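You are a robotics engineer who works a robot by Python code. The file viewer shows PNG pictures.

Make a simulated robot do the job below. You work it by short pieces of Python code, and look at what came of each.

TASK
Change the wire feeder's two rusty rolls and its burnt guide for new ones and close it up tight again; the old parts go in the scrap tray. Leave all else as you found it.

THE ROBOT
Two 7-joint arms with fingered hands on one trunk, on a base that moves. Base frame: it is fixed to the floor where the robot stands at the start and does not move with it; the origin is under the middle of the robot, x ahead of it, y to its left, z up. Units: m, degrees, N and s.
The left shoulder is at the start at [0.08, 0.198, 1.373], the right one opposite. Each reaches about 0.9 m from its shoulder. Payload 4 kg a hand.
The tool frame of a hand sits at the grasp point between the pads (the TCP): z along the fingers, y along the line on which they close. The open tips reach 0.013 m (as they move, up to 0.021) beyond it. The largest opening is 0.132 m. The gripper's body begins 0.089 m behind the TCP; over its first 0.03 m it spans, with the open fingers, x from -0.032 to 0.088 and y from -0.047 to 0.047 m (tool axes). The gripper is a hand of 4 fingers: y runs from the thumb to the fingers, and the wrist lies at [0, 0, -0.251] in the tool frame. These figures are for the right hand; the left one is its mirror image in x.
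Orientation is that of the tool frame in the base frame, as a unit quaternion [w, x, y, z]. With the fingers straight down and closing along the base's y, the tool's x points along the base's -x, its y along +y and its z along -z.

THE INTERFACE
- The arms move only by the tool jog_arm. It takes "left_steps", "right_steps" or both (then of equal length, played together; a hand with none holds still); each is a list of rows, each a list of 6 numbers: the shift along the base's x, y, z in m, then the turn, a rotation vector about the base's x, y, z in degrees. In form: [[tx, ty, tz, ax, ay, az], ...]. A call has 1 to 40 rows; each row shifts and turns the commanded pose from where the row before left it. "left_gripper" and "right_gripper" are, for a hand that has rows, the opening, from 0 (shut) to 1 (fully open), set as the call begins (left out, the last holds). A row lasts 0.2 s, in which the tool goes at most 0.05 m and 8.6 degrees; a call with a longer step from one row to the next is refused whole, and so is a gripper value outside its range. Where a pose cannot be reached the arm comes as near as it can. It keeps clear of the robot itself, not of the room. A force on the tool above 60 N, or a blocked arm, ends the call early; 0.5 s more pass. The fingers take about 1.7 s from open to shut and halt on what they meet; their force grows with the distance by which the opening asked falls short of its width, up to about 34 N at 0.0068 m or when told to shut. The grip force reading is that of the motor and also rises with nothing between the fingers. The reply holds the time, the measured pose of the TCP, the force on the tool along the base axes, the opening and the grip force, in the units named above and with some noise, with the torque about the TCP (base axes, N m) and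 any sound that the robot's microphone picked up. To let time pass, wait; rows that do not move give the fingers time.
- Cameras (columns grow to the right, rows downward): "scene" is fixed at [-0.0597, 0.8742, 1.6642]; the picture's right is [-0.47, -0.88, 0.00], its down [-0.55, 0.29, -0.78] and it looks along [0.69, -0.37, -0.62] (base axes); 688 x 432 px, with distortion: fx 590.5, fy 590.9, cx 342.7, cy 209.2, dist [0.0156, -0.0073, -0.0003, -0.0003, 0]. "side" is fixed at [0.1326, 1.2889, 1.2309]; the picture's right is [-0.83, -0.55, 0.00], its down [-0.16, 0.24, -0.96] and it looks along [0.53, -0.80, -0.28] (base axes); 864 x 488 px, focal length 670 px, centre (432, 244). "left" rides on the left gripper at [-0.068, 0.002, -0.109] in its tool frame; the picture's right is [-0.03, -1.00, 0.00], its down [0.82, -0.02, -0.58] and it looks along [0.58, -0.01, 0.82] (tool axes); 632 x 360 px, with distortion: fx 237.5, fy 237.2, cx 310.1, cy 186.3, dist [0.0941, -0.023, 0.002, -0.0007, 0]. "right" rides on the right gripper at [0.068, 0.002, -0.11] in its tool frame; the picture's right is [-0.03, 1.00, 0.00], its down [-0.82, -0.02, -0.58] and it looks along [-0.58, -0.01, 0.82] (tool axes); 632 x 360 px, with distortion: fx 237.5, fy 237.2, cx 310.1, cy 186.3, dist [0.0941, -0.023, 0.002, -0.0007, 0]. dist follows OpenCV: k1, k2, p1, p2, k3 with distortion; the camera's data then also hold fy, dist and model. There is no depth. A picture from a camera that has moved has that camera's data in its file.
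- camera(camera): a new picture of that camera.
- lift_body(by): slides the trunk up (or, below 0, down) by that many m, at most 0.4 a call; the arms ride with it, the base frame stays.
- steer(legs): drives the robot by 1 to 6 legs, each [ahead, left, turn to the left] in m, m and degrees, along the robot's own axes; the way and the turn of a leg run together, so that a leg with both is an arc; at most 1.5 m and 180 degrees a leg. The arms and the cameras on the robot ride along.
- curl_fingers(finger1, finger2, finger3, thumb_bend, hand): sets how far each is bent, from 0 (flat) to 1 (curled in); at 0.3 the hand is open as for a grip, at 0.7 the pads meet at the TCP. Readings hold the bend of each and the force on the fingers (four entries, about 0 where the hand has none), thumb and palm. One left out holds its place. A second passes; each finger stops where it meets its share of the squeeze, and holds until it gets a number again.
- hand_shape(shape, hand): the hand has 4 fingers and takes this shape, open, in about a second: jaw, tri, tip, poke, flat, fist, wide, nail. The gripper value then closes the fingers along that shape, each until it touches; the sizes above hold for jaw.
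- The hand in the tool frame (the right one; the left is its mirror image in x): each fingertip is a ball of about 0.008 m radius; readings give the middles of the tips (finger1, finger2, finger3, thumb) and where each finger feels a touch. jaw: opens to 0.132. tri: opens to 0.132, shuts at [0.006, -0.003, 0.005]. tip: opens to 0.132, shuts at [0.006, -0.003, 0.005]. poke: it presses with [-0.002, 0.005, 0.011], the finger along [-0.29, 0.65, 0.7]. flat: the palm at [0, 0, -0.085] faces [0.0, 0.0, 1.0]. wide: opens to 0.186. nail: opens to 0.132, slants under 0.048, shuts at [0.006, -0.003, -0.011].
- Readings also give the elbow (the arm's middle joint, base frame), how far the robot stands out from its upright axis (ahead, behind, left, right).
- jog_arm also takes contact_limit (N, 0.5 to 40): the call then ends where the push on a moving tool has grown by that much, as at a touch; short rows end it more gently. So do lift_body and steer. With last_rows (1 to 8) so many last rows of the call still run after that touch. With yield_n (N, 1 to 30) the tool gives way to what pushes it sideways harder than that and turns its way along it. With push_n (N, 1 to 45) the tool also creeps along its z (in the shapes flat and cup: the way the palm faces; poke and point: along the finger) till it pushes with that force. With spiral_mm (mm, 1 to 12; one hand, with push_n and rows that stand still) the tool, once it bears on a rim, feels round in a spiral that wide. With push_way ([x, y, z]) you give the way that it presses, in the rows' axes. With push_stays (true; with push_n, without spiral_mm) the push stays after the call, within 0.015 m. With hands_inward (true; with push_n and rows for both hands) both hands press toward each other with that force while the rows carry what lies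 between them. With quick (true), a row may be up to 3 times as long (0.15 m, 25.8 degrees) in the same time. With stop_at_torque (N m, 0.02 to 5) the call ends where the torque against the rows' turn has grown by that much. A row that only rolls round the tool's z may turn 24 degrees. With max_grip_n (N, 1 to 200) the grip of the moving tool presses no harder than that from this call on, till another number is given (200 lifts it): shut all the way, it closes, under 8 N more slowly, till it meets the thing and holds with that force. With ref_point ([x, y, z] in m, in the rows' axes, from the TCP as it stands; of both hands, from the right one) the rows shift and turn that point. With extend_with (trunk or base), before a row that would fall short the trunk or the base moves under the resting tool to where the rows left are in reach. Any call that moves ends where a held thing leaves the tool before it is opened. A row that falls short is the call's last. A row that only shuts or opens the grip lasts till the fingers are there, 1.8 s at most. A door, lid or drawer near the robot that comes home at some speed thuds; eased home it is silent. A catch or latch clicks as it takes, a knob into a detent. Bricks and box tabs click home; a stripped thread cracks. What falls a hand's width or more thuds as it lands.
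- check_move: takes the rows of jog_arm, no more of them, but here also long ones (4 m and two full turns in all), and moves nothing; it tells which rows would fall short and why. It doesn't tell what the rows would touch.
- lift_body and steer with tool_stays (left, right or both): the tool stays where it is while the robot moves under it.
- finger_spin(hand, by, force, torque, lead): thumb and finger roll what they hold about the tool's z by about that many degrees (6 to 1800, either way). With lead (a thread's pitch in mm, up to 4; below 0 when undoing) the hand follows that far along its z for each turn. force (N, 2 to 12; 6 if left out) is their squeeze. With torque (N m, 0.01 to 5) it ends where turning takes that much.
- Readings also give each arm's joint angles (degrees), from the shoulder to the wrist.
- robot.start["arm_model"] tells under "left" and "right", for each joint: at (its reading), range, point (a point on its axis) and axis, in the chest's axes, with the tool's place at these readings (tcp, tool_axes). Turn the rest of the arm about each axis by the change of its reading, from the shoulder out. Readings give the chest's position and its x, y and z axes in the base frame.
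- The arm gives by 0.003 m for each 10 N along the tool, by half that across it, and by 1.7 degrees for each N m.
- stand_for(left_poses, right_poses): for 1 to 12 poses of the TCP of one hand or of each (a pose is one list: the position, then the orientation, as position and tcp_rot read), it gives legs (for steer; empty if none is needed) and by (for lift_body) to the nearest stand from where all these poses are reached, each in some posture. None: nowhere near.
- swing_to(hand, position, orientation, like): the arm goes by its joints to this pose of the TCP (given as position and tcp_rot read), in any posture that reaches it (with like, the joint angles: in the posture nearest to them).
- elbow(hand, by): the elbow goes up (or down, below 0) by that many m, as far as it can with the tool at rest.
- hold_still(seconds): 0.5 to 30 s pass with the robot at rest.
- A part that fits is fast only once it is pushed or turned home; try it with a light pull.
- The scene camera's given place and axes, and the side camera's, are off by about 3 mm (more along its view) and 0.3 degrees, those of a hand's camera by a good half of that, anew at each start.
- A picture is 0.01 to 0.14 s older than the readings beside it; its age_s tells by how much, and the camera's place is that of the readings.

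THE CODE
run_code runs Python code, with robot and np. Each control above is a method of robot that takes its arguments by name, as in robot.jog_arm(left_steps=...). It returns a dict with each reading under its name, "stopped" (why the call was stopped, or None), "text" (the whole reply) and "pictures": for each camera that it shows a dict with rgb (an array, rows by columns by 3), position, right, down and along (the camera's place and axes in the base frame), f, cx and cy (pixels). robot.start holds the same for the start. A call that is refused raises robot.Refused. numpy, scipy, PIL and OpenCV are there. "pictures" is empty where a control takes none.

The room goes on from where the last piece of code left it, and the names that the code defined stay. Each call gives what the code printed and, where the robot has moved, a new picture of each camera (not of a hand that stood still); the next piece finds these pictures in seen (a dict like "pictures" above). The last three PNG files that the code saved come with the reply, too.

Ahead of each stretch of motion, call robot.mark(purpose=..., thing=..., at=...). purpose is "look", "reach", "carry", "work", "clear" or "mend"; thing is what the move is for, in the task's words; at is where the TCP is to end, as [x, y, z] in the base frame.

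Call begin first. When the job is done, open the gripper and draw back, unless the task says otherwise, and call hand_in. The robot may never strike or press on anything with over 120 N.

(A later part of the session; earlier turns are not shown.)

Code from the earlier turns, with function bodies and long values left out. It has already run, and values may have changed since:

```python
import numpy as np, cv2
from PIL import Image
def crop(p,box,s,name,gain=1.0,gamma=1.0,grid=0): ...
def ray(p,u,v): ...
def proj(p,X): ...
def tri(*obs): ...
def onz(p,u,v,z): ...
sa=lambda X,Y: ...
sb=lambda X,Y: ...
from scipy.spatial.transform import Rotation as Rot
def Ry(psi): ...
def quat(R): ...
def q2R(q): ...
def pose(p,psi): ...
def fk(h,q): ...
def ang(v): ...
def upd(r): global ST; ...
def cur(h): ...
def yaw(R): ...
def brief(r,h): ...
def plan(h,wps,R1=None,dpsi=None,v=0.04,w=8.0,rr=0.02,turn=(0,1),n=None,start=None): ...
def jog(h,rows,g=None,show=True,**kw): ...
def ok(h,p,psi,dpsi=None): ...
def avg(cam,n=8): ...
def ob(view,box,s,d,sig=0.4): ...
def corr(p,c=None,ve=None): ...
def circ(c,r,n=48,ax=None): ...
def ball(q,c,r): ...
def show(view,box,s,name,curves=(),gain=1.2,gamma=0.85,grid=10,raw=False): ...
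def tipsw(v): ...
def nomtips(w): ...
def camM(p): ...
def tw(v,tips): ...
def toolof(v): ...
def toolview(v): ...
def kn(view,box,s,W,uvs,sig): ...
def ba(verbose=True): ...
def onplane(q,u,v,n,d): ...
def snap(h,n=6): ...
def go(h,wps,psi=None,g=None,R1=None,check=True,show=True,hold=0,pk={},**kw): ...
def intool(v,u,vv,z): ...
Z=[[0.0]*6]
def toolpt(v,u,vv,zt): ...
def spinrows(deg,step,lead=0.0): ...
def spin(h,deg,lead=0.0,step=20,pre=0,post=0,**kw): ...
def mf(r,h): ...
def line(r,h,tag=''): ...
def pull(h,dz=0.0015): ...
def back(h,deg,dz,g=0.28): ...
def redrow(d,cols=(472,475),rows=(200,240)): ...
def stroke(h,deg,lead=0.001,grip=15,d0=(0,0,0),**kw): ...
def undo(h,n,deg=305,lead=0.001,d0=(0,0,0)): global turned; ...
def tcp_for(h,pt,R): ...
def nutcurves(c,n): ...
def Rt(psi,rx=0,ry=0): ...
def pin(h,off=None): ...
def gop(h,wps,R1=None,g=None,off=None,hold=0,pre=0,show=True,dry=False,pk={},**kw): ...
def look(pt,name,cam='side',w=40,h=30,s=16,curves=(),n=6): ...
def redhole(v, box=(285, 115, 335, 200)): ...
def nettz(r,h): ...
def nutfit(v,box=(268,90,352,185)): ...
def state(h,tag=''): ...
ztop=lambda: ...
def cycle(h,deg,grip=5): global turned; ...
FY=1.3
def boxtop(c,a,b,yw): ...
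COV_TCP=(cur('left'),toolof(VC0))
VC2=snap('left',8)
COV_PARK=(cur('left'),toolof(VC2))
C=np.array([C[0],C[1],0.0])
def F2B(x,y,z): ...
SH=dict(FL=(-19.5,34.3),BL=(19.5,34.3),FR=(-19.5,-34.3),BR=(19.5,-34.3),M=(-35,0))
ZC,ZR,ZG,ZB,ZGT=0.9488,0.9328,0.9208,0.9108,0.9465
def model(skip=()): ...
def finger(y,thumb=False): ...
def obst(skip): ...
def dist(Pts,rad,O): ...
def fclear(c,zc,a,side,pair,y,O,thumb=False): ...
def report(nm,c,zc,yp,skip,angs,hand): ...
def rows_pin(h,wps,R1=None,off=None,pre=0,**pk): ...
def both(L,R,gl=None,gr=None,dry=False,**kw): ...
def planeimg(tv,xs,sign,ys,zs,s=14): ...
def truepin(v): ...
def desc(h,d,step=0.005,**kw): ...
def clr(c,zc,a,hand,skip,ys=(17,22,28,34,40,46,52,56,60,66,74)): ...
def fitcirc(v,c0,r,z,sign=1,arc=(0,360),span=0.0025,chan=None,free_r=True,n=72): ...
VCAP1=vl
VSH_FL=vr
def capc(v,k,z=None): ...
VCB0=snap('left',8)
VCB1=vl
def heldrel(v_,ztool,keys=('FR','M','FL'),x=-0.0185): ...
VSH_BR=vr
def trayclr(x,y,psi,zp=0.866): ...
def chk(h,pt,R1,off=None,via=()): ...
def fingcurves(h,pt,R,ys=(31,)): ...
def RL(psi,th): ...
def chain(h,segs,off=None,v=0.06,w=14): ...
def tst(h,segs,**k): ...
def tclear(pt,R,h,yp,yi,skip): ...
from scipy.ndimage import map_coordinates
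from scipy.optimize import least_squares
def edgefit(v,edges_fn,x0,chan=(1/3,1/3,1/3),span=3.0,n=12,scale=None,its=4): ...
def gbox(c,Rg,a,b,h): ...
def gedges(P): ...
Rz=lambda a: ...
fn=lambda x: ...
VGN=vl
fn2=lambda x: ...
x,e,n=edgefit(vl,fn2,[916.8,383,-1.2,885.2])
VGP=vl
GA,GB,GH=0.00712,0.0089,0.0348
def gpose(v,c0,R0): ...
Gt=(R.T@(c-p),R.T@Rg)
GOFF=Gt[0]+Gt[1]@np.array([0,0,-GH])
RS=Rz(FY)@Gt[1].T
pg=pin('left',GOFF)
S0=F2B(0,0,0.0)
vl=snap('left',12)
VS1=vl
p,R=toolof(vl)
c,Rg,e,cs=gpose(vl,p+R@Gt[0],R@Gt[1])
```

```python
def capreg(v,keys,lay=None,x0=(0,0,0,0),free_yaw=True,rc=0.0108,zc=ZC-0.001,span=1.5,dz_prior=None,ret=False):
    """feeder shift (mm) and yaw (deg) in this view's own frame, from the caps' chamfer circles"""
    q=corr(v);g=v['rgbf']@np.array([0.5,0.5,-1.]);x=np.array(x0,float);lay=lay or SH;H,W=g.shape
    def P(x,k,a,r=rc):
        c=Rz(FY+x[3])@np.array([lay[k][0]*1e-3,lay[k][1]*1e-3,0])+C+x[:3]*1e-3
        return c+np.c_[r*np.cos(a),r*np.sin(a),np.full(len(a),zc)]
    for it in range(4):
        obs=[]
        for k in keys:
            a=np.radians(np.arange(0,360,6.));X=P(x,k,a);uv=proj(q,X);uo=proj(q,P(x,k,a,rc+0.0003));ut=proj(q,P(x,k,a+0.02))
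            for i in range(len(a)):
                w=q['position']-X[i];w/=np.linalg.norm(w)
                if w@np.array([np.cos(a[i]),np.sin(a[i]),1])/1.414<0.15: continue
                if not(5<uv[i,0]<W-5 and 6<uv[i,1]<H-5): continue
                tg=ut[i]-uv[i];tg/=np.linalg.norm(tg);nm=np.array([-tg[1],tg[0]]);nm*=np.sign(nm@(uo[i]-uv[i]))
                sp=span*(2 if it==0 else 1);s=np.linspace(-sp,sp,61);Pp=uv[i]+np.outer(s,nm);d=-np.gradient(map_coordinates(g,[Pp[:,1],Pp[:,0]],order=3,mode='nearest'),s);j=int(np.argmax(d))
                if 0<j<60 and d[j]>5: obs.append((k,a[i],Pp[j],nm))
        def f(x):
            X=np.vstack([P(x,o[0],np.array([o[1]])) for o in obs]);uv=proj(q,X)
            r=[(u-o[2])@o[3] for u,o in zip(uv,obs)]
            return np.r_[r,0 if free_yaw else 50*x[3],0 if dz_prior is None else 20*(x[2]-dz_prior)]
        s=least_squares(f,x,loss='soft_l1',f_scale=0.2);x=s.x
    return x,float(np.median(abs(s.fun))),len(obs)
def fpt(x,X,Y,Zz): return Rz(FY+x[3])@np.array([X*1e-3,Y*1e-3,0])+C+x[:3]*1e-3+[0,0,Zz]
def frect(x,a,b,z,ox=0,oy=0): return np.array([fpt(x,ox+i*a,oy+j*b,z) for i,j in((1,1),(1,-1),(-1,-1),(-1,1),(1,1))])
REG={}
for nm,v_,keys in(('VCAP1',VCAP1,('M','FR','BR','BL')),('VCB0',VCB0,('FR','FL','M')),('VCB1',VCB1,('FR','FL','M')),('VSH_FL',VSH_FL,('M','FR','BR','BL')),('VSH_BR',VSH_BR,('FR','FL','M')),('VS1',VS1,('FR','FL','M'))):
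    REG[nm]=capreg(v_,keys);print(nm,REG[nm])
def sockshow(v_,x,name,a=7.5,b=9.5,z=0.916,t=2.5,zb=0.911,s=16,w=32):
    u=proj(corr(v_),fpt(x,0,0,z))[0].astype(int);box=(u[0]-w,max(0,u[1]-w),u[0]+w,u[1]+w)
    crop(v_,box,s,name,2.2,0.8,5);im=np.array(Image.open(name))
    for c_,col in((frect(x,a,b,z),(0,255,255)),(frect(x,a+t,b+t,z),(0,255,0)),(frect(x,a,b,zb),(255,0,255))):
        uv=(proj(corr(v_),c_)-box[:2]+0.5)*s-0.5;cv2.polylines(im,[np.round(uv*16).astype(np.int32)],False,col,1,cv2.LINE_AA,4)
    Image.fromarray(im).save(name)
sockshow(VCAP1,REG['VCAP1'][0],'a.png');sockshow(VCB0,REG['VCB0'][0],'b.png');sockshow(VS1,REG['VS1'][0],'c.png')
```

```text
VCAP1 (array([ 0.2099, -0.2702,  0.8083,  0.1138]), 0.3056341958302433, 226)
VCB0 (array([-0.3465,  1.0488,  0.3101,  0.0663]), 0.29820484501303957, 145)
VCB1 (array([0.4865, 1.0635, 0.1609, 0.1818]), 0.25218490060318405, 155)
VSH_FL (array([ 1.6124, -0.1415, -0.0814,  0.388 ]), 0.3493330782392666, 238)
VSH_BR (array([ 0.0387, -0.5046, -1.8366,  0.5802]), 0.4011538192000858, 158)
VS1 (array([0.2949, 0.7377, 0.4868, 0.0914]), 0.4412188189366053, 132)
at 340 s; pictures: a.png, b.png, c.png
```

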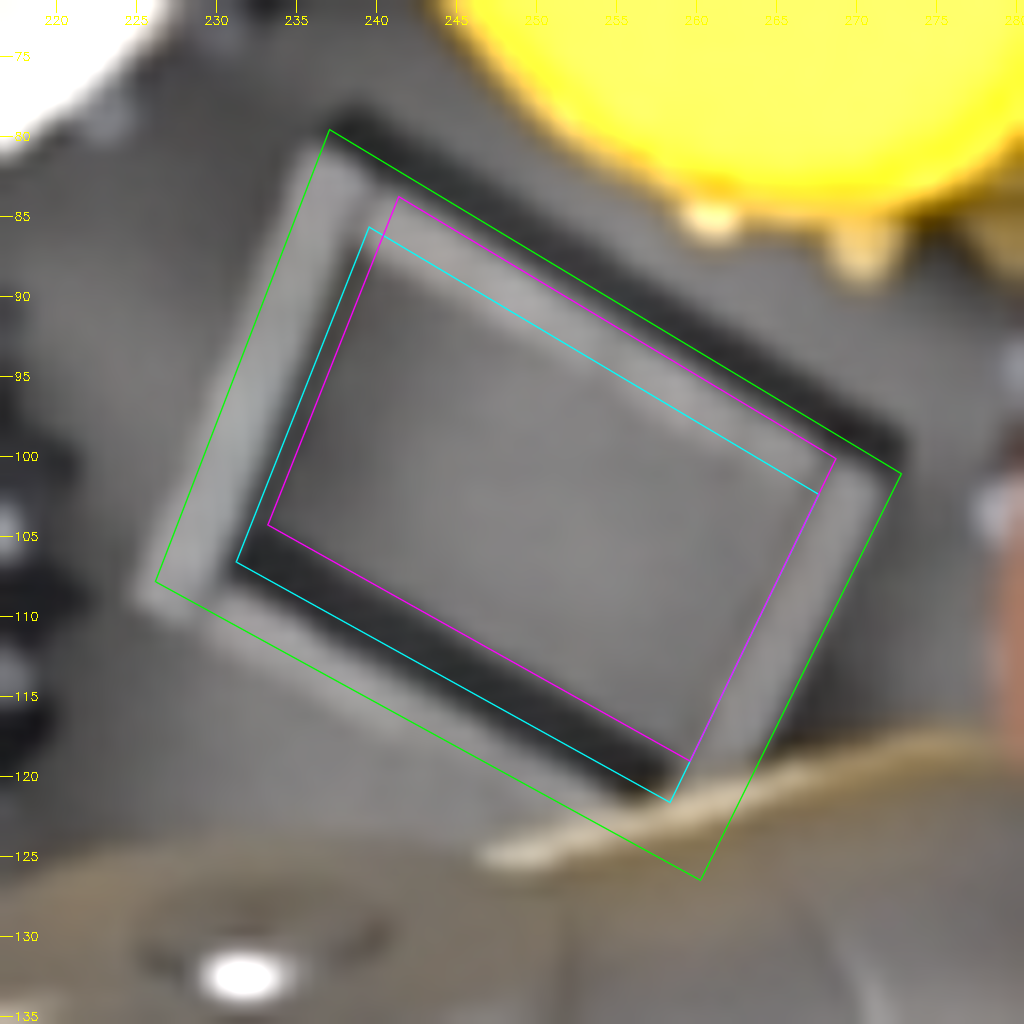

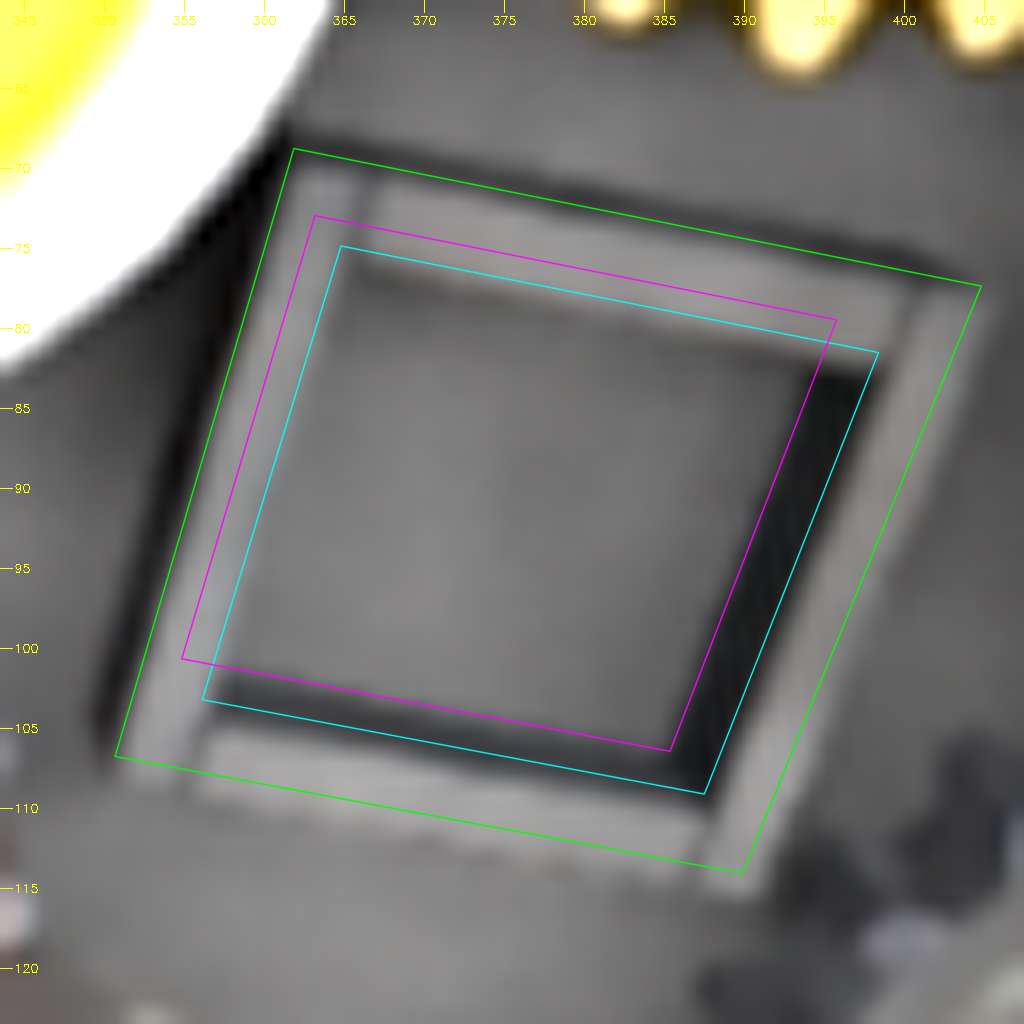

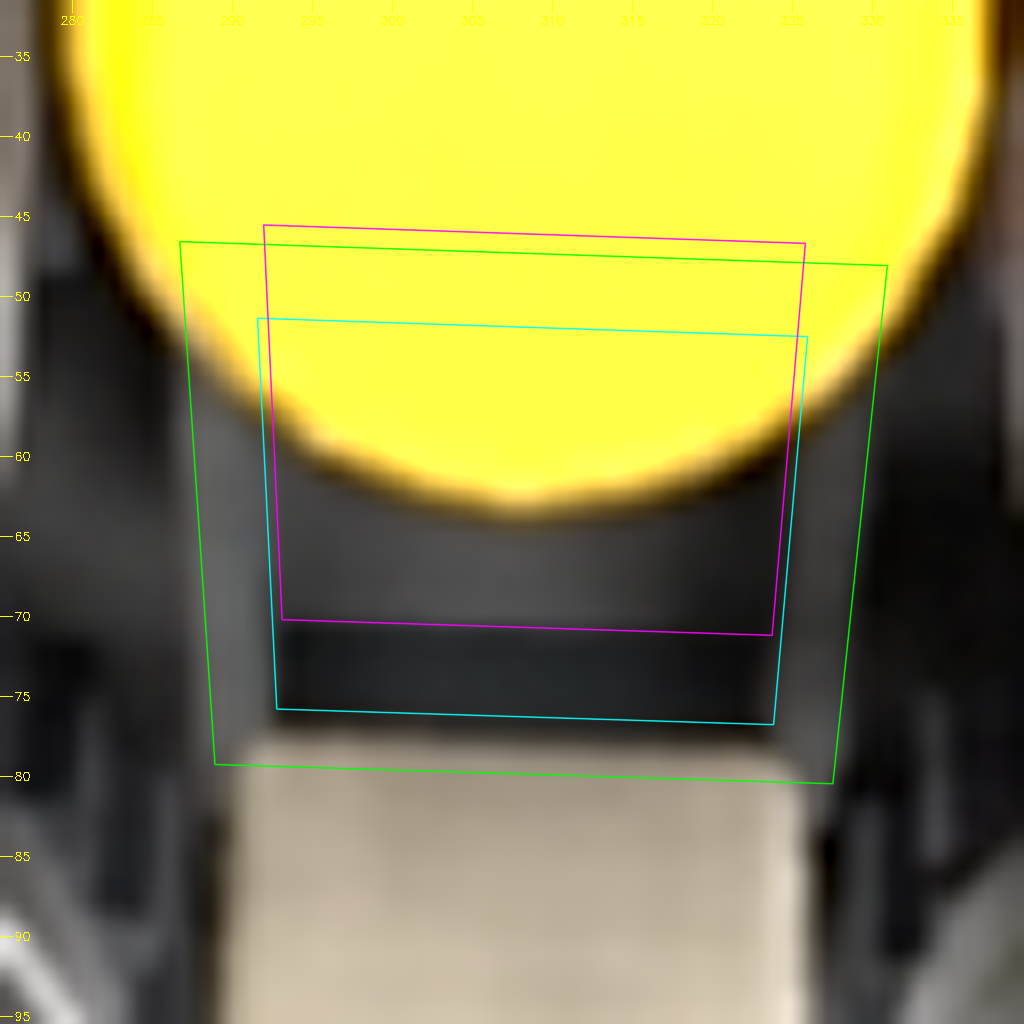

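```python
def gedges2(c,Rg,a=0.007,b=0.009,h=0.035,be=0.0008):
    P=lambda x,y,z:np.array(c)+Rg@np.array([x,y,z])
    E=[]
    for s in(-1,1):
        E+=[(P(-a+be,s*b,-0.002),P(-a+be,s*b,-0.011),0),(P(-a+be,s*b,-0.024),P(-a+be,s*b,-h+be),0)]
    E+=[(P(-a,-b,-h+be),P(-a,b,-h+be),0),(P(a-be,-b,0),P(a-be,b,0),0)]
    return E
fnb=lambda x:gedges2([x[0]*1e-3,x[1]*1e-3,0.851+x[4]*1e-3],Rz(x[2]),b=x[3]*1e-3,h=x[4]*1e-3)
xb,e,n=edgefit(VGN,fnb,[916.8,383,-1.2,9,35],span=2);print('bench',xb,e,n)
def gfit(v,c0,R0,h,b,fix_pitch=None):
    def fn(x):
        rv=np.array(x[3:]);return gedges2(c0+np.array(x[:3])*1e-3,Rot.from_rotvec(rv,degrees=True).as_matrix()@R0,h=h,b=b)
    if fix_pitch is None:
        x,e,n=edgefit(v,fn,np.zeros(6),span=2.5,its=5)
    else:
        g_=lambda y:np.r_[y[:4],fix_pitch,y[4]]
        y,e,n=edgefit(v,lambda y:fn(g_(y)),np.zeros(5),span=2.5,its=5);x=g_(y)
    c=c0+x[:3]*1e-3;Rg=Rot.from_rotvec(x[3:],degrees=True).as_matrix()@R0
    return c,Rg,e
xr=REG['VS1'][0];sock=fpt(xr,0,0,0.919);print('socket',sock)
for v_,nm in((VGP,'picked'),(VS1,'now')):
    p,R=toolof(v_)
    for fp in(None,0,-2,-4):
        c,Rg,e=gfit(v_,p+R@Gt[0],R@Gt[1],xb[4]*1e-3,xb[3]*1e-3,fp);bt=c+Rg@[0,0,-xb[4]*1e-3]
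        print(nm,fp,'top',c,'foot',bt,Rot.from_matrix(Rg).as_euler('xyz',degrees=True).round(1),round(e,2),'top in tool',R.T@(c-p))
sd=avg('side',16);sc=avg('scene',16)
def capcurves(x,keys=SH): return [circ(fpt(x,*SH[k],z),0.0108) for k in keys for z in(ZC-0.001,)]
def wire(c,Rg,a=0.007,b=0.009,h=0.035):
    P=gbox(c,Rg,a,b,h);return [np.array([P(1,1,k),P(1,-1,k),P(-1,-1,k),P(-1,1,k),P(1,1,k)]) for k in(0,1)]+[np.array([P(i,j,0),P(i,j,1)]) for i in(1,-1) for j in(1,-1)]
def show2(v_,box,s,name,curves,gain=1.4,gamma=0.8):
    crop(v_,box,s,name,gain,gamma,5);im=np.array(Image.open(name))
    for c_ in curves:
        uv=(proj(corr(v_),c_)-box[:2]+0.5)*s-0.5;cv2.polylines(im,[np.round(uv*16).astype(np.int32)],False,(0,255,255),1,cv2.LINE_AA,4)
    Image.fromarray(im).save(name)
p,R=toolof(VS1);c,Rg,e=gfit(VS1,p+R@Gt[0],R@Gt[1],xb[4]*1e-3,xb[3]*1e-3);c_f=c-xr[:3]*1e-3
show2(sd,(482,208,546,256),22,'sd.png',capcurves(np.zeros(4))+wire(c_f,Rg))
show2(sc,(388,214,452,262),22,'sc.png',capcurves(np.zeros(4))+wire(c_f,Rg))
```

```text
bench [916.1575 382.9951  -0.8581   8.9997  35.6916] 0.06688837218437937 72
socket [0.5954 0.3519 0.9195]
picked None top [0.9156 0.3798 0.8866] foot [0.9159 0.3818 0.8509] [ 3.1 -0.2 -2.8] 0.09 top in tool [-0.0176  0.0024 -0.0014]
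picked 0 top [0.9151 0.3798 0.8868] foot [0.9158 0.3818 0.8512] [ 3.2 -1.  -2.7] 0.16 top in tool [-0.0179  0.0024 -0.0019]
picked -2 top [0.9135 0.3798 0.8876] foot [0.9154 0.3818 0.852 ] [ 3.2 -3.  -2.2] 0.25 top in tool [-0.019   0.0023 -0.0033]
picked -4 top [0.9122 0.3792 0.8883] foot [0.9156 0.3811 0.8528] [ 3.9 -4.9 -9.8] 0.32 top in tool [-0.0198  0.003  -0.0046]
now None top [0.5933 0.3517 0.9738] foot [0.5938 0.3517 0.9381] [ 0.  -0.8  1.3] 0.08 top in tool [-0.0188  0.002  -0.0031]
now 0 top [0.5941 0.3517 0.9733] foot [0.5939 0.3517 0.9376] [-0.   0.3  1.1] 0.16 top in tool [-0.0183  0.002  -0.0023]
now -2 top [0.5925 0.3517 0.9742] foot [0.5936 0.3517 0.9385] [ 0.1 -1.8  1.5] 0.09 top in tool [-0.0193  0.002  -0.0038]
now -4 top [0.5907 0.3516 0.9752] foot [0.5931 0.3519 0.9396] [ 0.3 -3.8  3.2] 0.17 top in tool [-0.0204  0.002  -0.0056]
at 340 s; pictures: sd.png, sc.png
```

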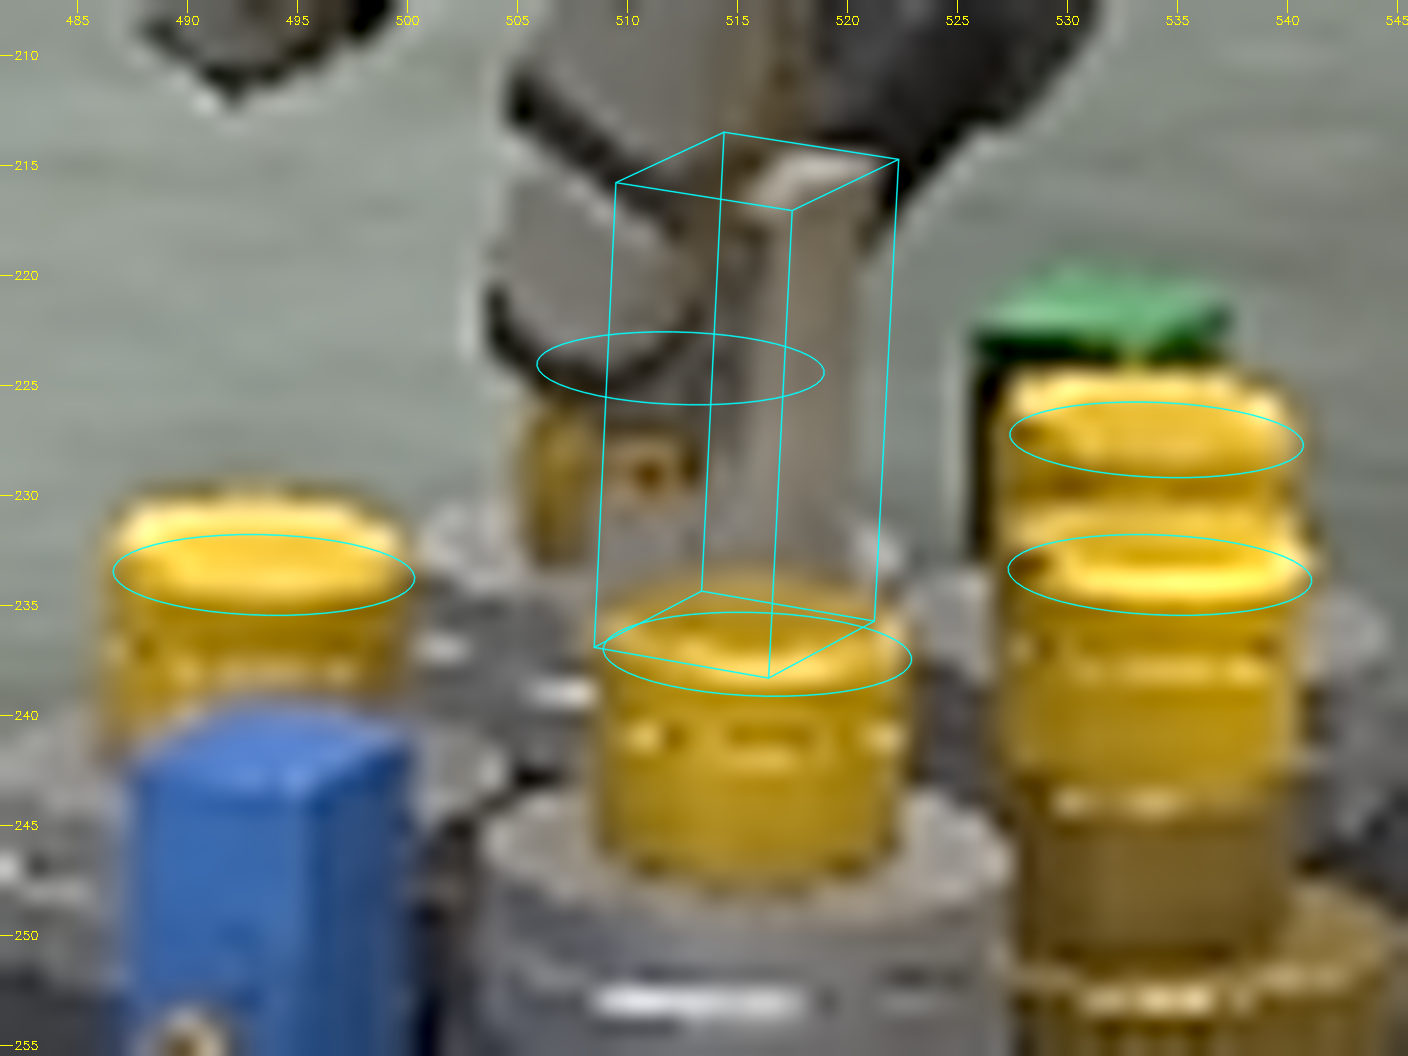

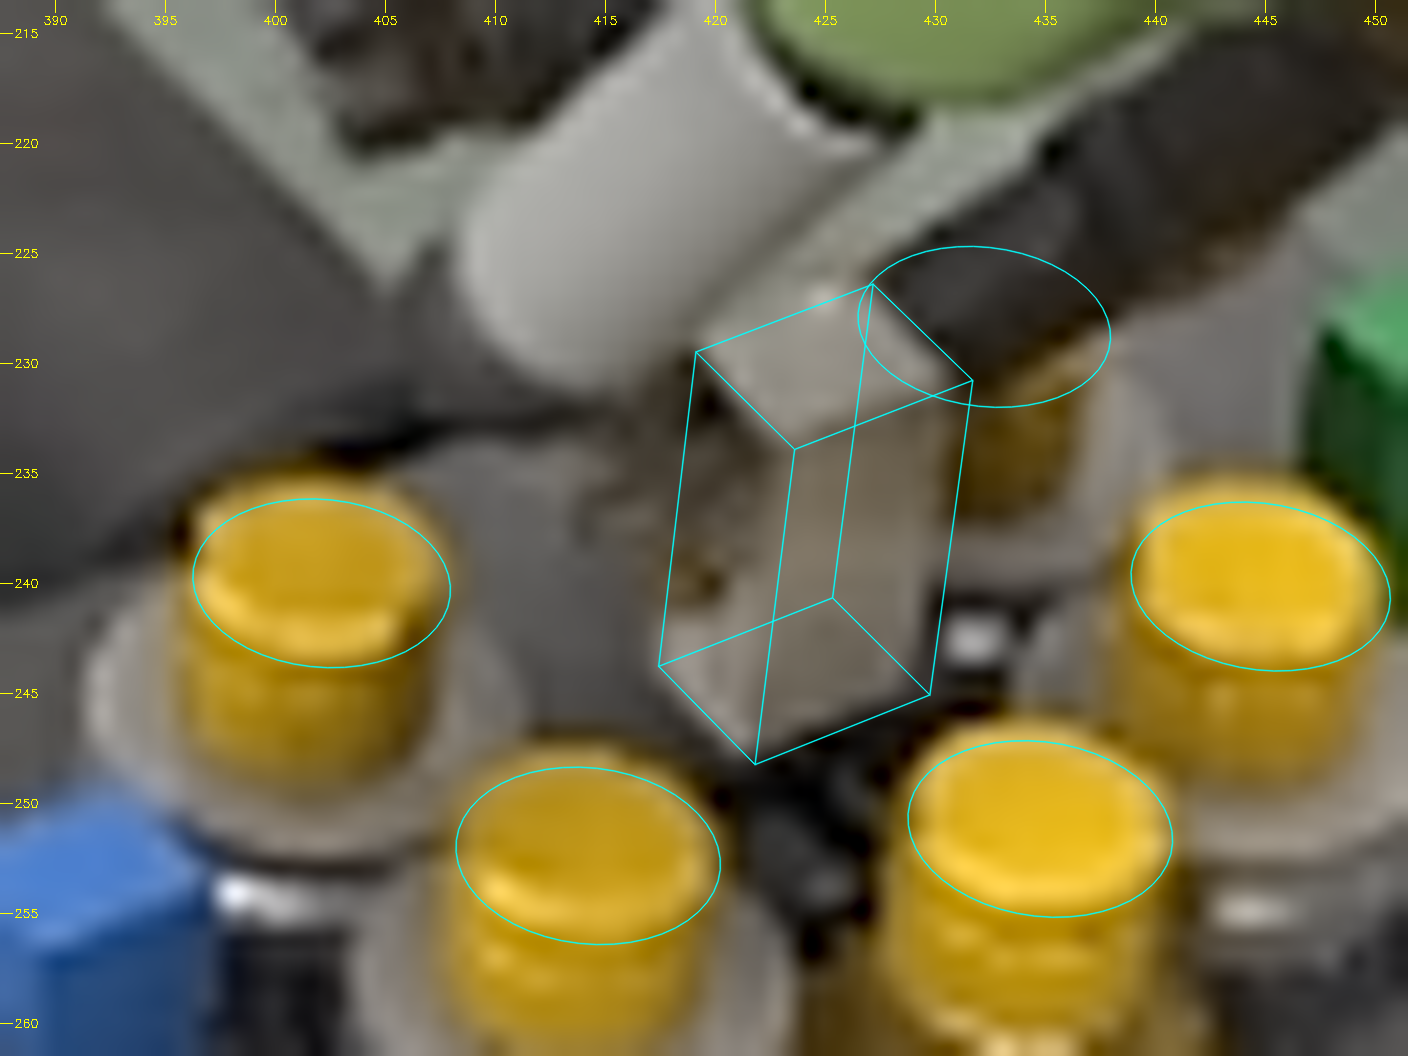

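```python
GOFF=np.array([-0.0180,0.0021,-0.0020])+Gt[1]@np.array([0,0,-0.0355])
pg=pin('left',GOFF);RS2=Rot.from_euler('y',0.8,degrees=True).as_matrix()@cur('left')[1]
robot.mark(purpose='carry',thing='new guide',at=(cur('left')[0]+[0.001,0,-0.025]).tolist())
r=gop('left',[pg+[0.0007,0.0002,-0.006],pg+[0.0007,0.0002,-0.0145]],RS2,off=GOFF,pk=dict(v=0.005,rr=0.002),hold=1)
vl=snap('left',12);VS2=vl
def gstate(v_):
    xr=capreg(v_,('FR','FL','M'))[0];p,R=toolof(v_)
    c,Rg,e=gfit(v_,p+R@Gt[0],R@Gt[1],0.0357,0.009);bt=c+Rg@[0,0,-0.0357];s=fpt(xr,0,0,0.919)
    print('reg',xr.round(2),'foot-rim (fit)',((bt-s)*1e3).round(2),'foot-rim (fixed in hand)',((p+R@GOFF-s)*1e3).round(2),Rot.from_matrix(Rg).as_euler('xyz',degrees=True).round(1),round(e,2),'top in tool',R.T@(c-p))
    return xr,c,Rg
gstate(VS1);xr,c,Rg=gstate(VS2)
sockshow(VS2,xr,'c.png',z=0.919)
sd=avg('side',16);show2(sd,(482,208,546,256),22,'sd.png',capcurves(np.zeros(4))+wire(c-xr[:3]*1e-3,Rg))
```

```text
left t 342.3 p [0.6131 0.3535 0.9638] yaw 181.7 z [ 0.442  0.014 -0.897] F [0.3, -0.1, 0.4] T [0.01, 0.0, -0.01] w 0.0089 gf 5.7 stop None
   ff [4.6, 0.1, 0.1, 0.0, 4.6, 0.0] tips [[-0.0177, 0.0175, 0.0051], [0.0179, 0.0063, 0.0046], [0.0179, -0.0068, 0.0039], [-0.0183, -0.0135, 0.0054]] J [2.5, -26.4, 30.3, 113.7, 144.0, 111.3, 53.1]
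   > left_touch: [[-0.0176, 0.0107, 0.0049], -, -, [-0.0184, -0.0065, 0.0053]]
   > left joints allow a turn about the tool's z of: [230.0, -120.0]
reg [0.29 0.74 0.49 0.09] foot-rim (fit) [-1.67 -0.14 18.57] foot-rim (fixed in hand) [-1.07 -0.44 18.15] [ 0.  -0.8  1.3] 0.08 top in tool [-0.0188  0.002  -0.0031]
reg [-0.62  1.8  -1.11  0.23] foot-rim (fit) [ 3.14 -0.25  3.8 ] foot-rim (fixed in hand) [-0.7  -0.57  3.28] [-0.3 -8.6  1.1] 0.31 top in tool [-0.0196  0.0018 -0.0032]
at 342 s; pictures: scene, left, side, c.png, sd.png
```

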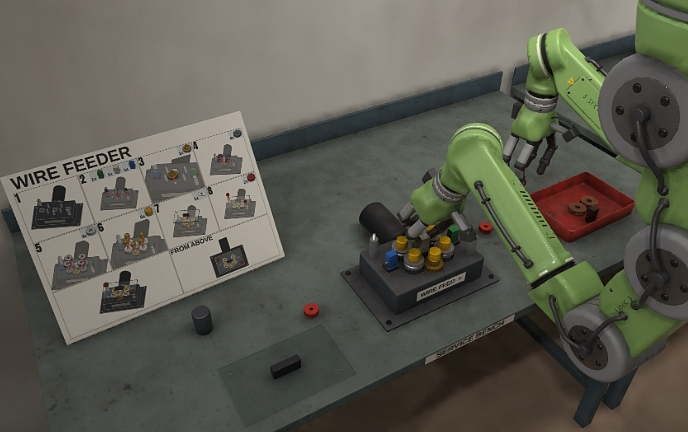

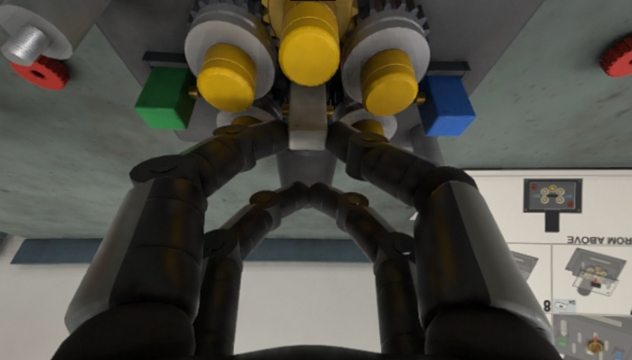

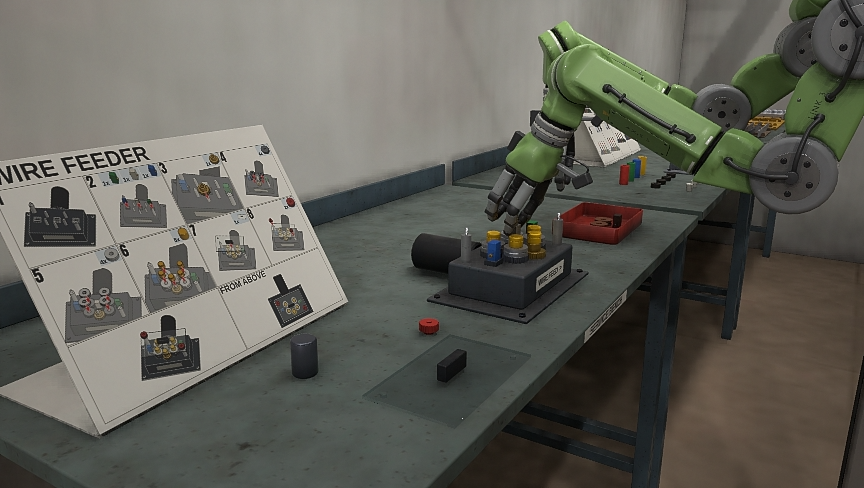

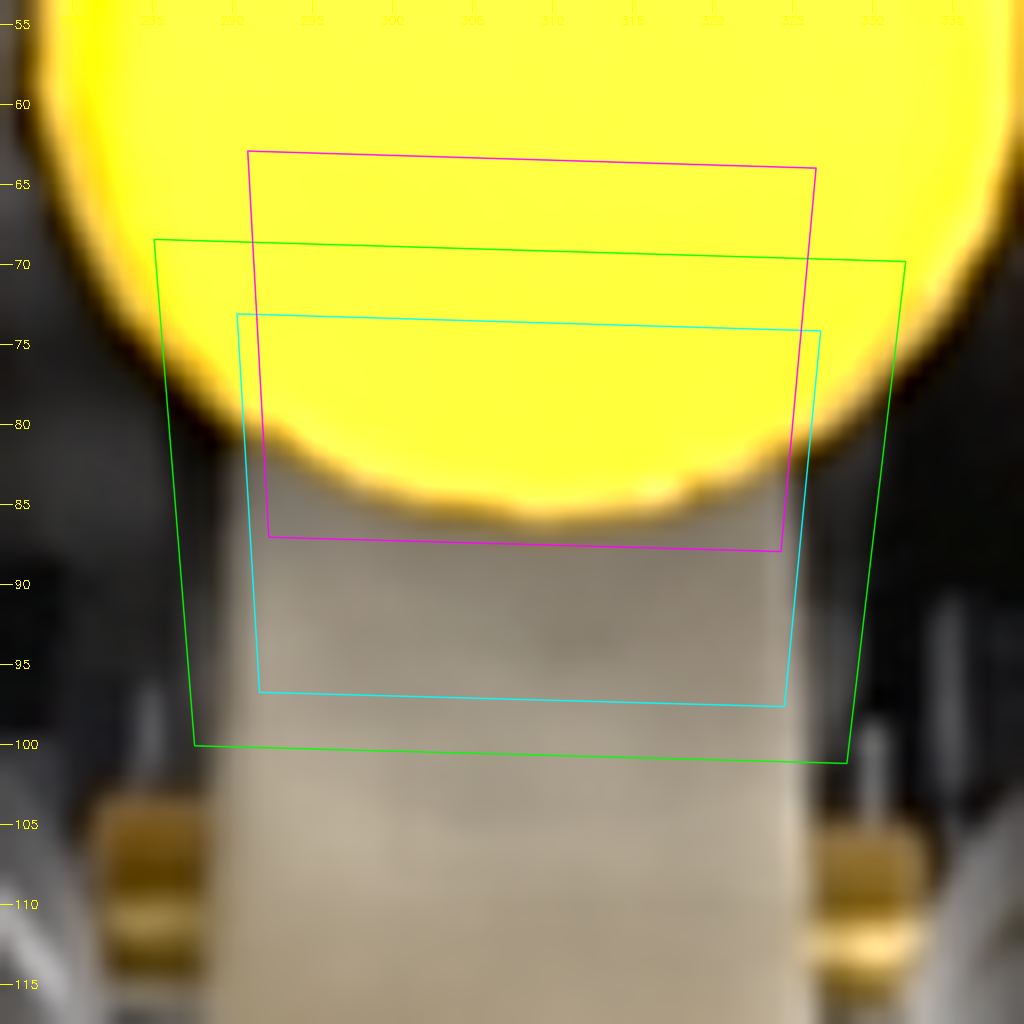

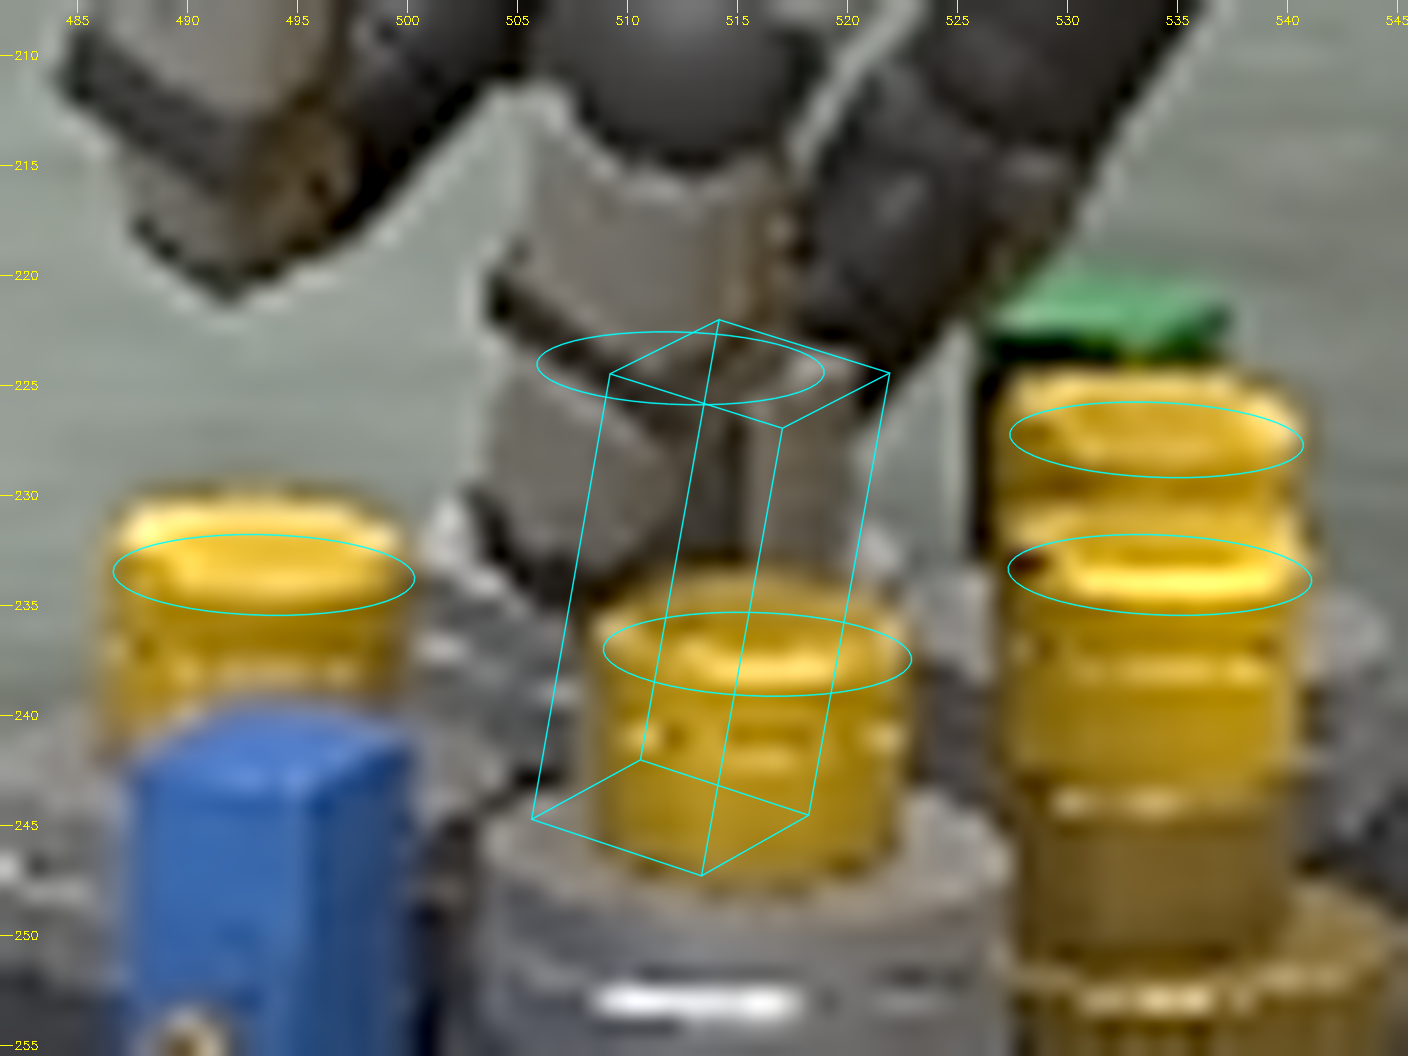

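```python
z0=cur('left')[0][2]
r=jog('left',[[0.0005,0.0003,-0.0005,0,0,0]]+[[0,0,-0.001,0,0,0]]*5+[[0,0,-0.002,0,0,0]]*2,contact_limit=2)
vl=snap('left',12);VS3=vl
xr=capreg(vl,('FR','FL','M'))[0];p,R=toolof(vl);print(xr,((p+R@GOFF-fpt(xr,0,0,0.919))*1e3).round(2),z0-cur('left')[0][2])
crop(vl,(260,80,360,170),11,'l.png',1.4,0.9,5);crop(VS2,(260,80,360,170),11,'l0.png',1.4,0.9,5)
```

```text
left t 344.6 p [0.6135 0.3531 0.9541] yaw 181.8 z [ 0.442  0.015 -0.897] F [-0.3, 0.2, -1.0] T [0.02, 0.0, 0.0] w 0.0089 gf 4.7 stop None
   ff [4.7, 0.0, 0.0, 0.1, 4.6, 0.1] tips [[-0.0177, 0.0175, 0.0051], [0.0179, 0.0063, 0.0046], [0.0179, -0.0068, 0.0039], [-0.0183, -0.0135, 0.0054]] J [2.6, -26.2, 29.0, 113.3, 145.2, 109.0, 54.2]
   > left_touch: [[-0.0173, 0.0111, 0.0051], -, -, [-0.0178, -0.0072, 0.0049]]
   > left joints allow a turn about the tool's z of: [230.0, -120.0]
[-1.9016 -0.3703 -0.0139  0.1945] [-0.8  -0.11 -5.87] 0.009700000000000042
at 345 s; pictures: scene, left, side, l.png, l0.png
```

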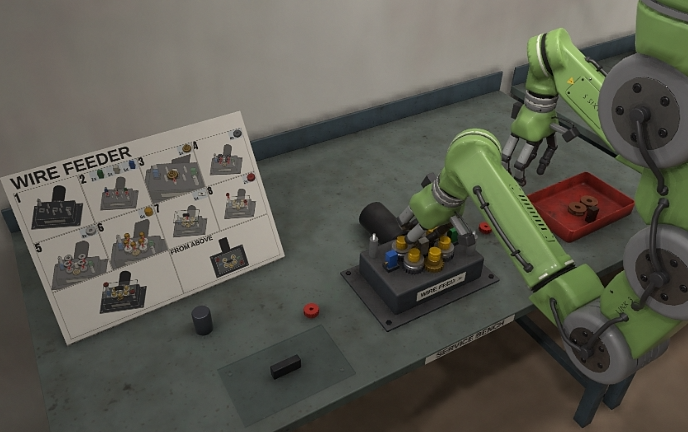

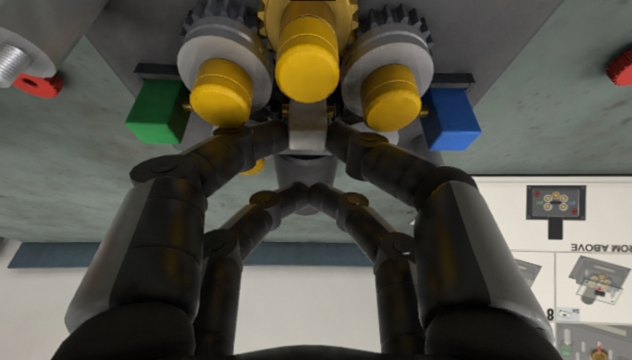

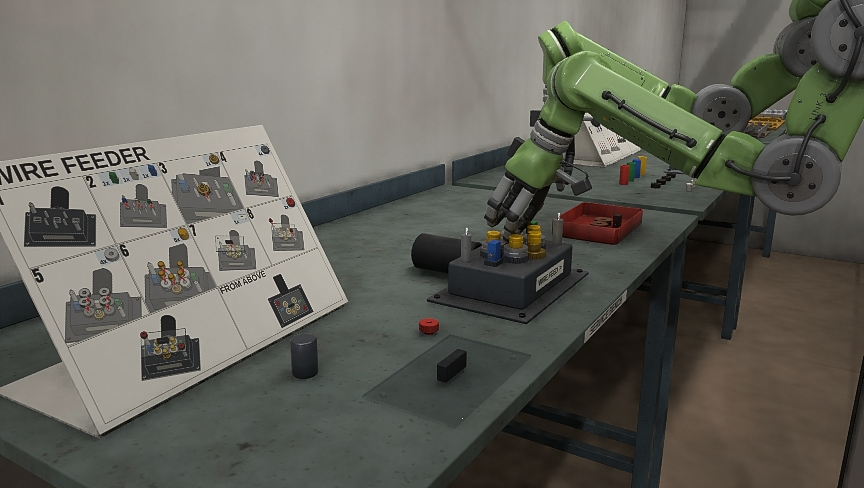

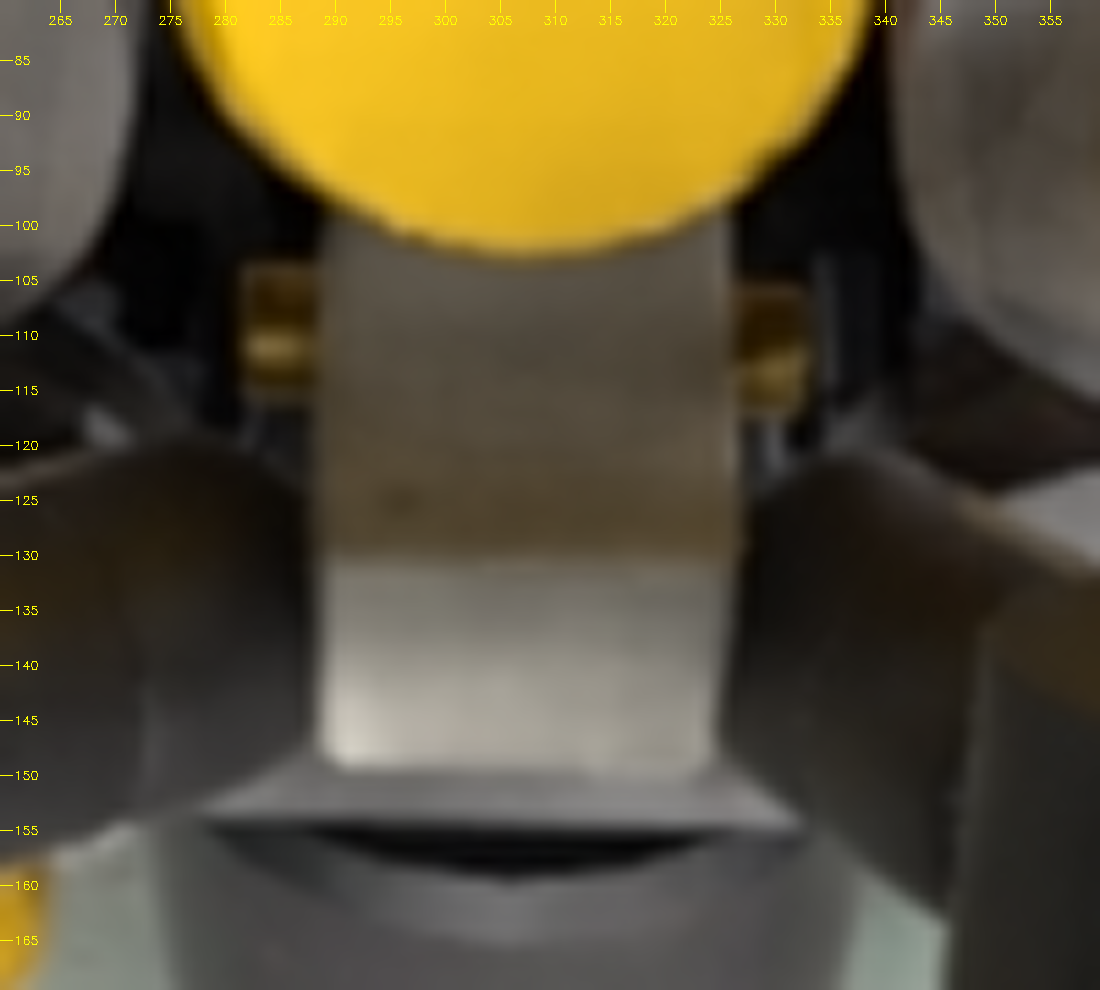

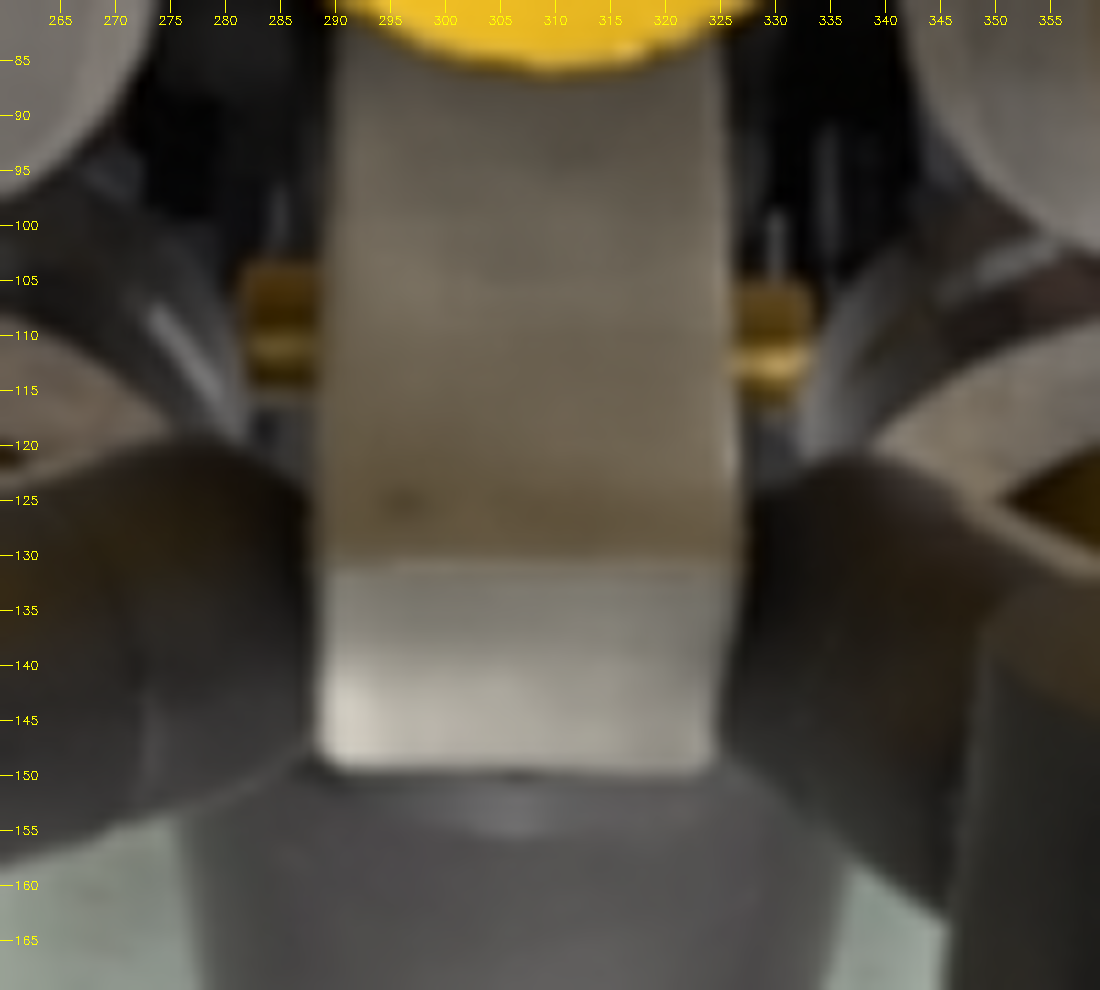

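```python
r=jog('left',[[0,0,-0.001,0,0,0]]*4,contact_limit=2.5)
vl=snap('left',8)
xr=capreg(vl,('FR','FL','M'))[0];p,R=toolof(vl);print(xr,((p+R@GOFF-fpt(xr,0,0,0.919))*1e3).round(2))
crop(vl,(260,80,360,170),11,'l.png',1.4,0.9,5)
print(COV_TCP,COV_PARK);print({k:v_ for k,v_ in VC2['st'].items() if k.startswith('left')})
```

```text
left t 345.9 p [0.6126 0.3543 0.9531] yaw 181.8 z [ 0.442  0.013 -0.897] F [1.0, -0.9, 1.3] T [-0.03, 0.01, 0.01] w 0.0088 gf 5.2 stop stopped in row 4 (left hand): the force on the tool changed by as much as was asked; the commanded pose now lies on the row's line, as far along as the tool got
   ff [5.7, 0.0, 0.1, 0.0, 4.5, 0.0] tips [[-0.0177, 0.0175, 0.0051], [0.0179, 0.0063, 0.0046], [0.0179, -0.0068, 0.0039], [-0.0183, -0.0135, 0.0054]] J [2.7, -26.2, 28.9, 113.2, 145.4, 108.8, 54.3]
   > left_touch: [[-0.0188, 0.012, 0.004], -, -, [-0.0181, -0.0071, 0.0052]]
   > left joints allow a turn about the tool's z of: [230.0, -120.0]
   > stopped in row 4 (left hand): the force on the tool changed by as much as was asked; the commanded pose now lies on the row's line, as far along as the tool got
[1.1914 0.3218 0.1465 0.2503] [-0.74  0.25 -7.27]
((array([0.5965, 0.3518, 0.9736]), array([[-0.024 ,  0.9997, -0.0057],
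       [ 0.9997,  0.024 ,  0.0028],
       [ 0.0029, -0.0056, -1.    ]])), (array([0.5954, 0.3506, 0.9743]), array([[-0.0262,  0.9996, -0.0058],
       [ 0.9997,  0.0262,  0.003 ],
       [ 0.0032, -0.0058, -1.    ]]))) ((array([0.5146, 0.6697, 0.8698]), array([[-0.024 ,  0.9997, -0.0028],
       [ 0.9997,  0.024 , -0.    ],
       [ 0.    , -0.0028, -1.    ]])), (array([0.5139, 0.6703, 0.87  ]), array([[-0.0261,  0.9997, -0.0014],
       [ 0.9997,  0.0261, -0.0005],
       [-0.0005, -0.0014, -1.    ]])))
{'left_position': [0.5146, 0.6697, 0.8698], 'left_tcp_rot': [-0.001, 0.699, 0.716, -0.001], 'left_ft_force': [0.7, -0.3, 0.0], 'left_ft_torque': [-0.01, 0.01, 0.0], 'left_grip_width': 0.0097, 'left_finger_force': 9.9, 'left_shape': 'tip', 'left_bend': [0.67, 0.67, 0.68, 0.67], 'left_finger forces': [9.1, 9.3, 8.6, 0.1, 9.3, 0.0], 'left_fingertips': [[-0.0177, 0.0121, 0.0049], [0.0181, 0.0128, 0.0045], [0.0175, -0.0125, 0.0048], [-0.0174, -0.0104, 0.0047]], 'left_touch': [[-0.0171, 0.0075, 0.0051], [0.0174, 0.0079, 0.0055], [0.0182, -0.0063, 0.0049], [-0.0178, -0.0049, 0.0053]], 'left_joint angles': [50.5, -0.9, 35.7, 63.5, 138.1, 121.7, 89.0], 'left_elbow': [0.3171, 0.4286, 1.1121], "left joints allow a turn about the tool's z of": [270.0, -80.0]}
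at 346 s; pictures: scene, side, l.png
```

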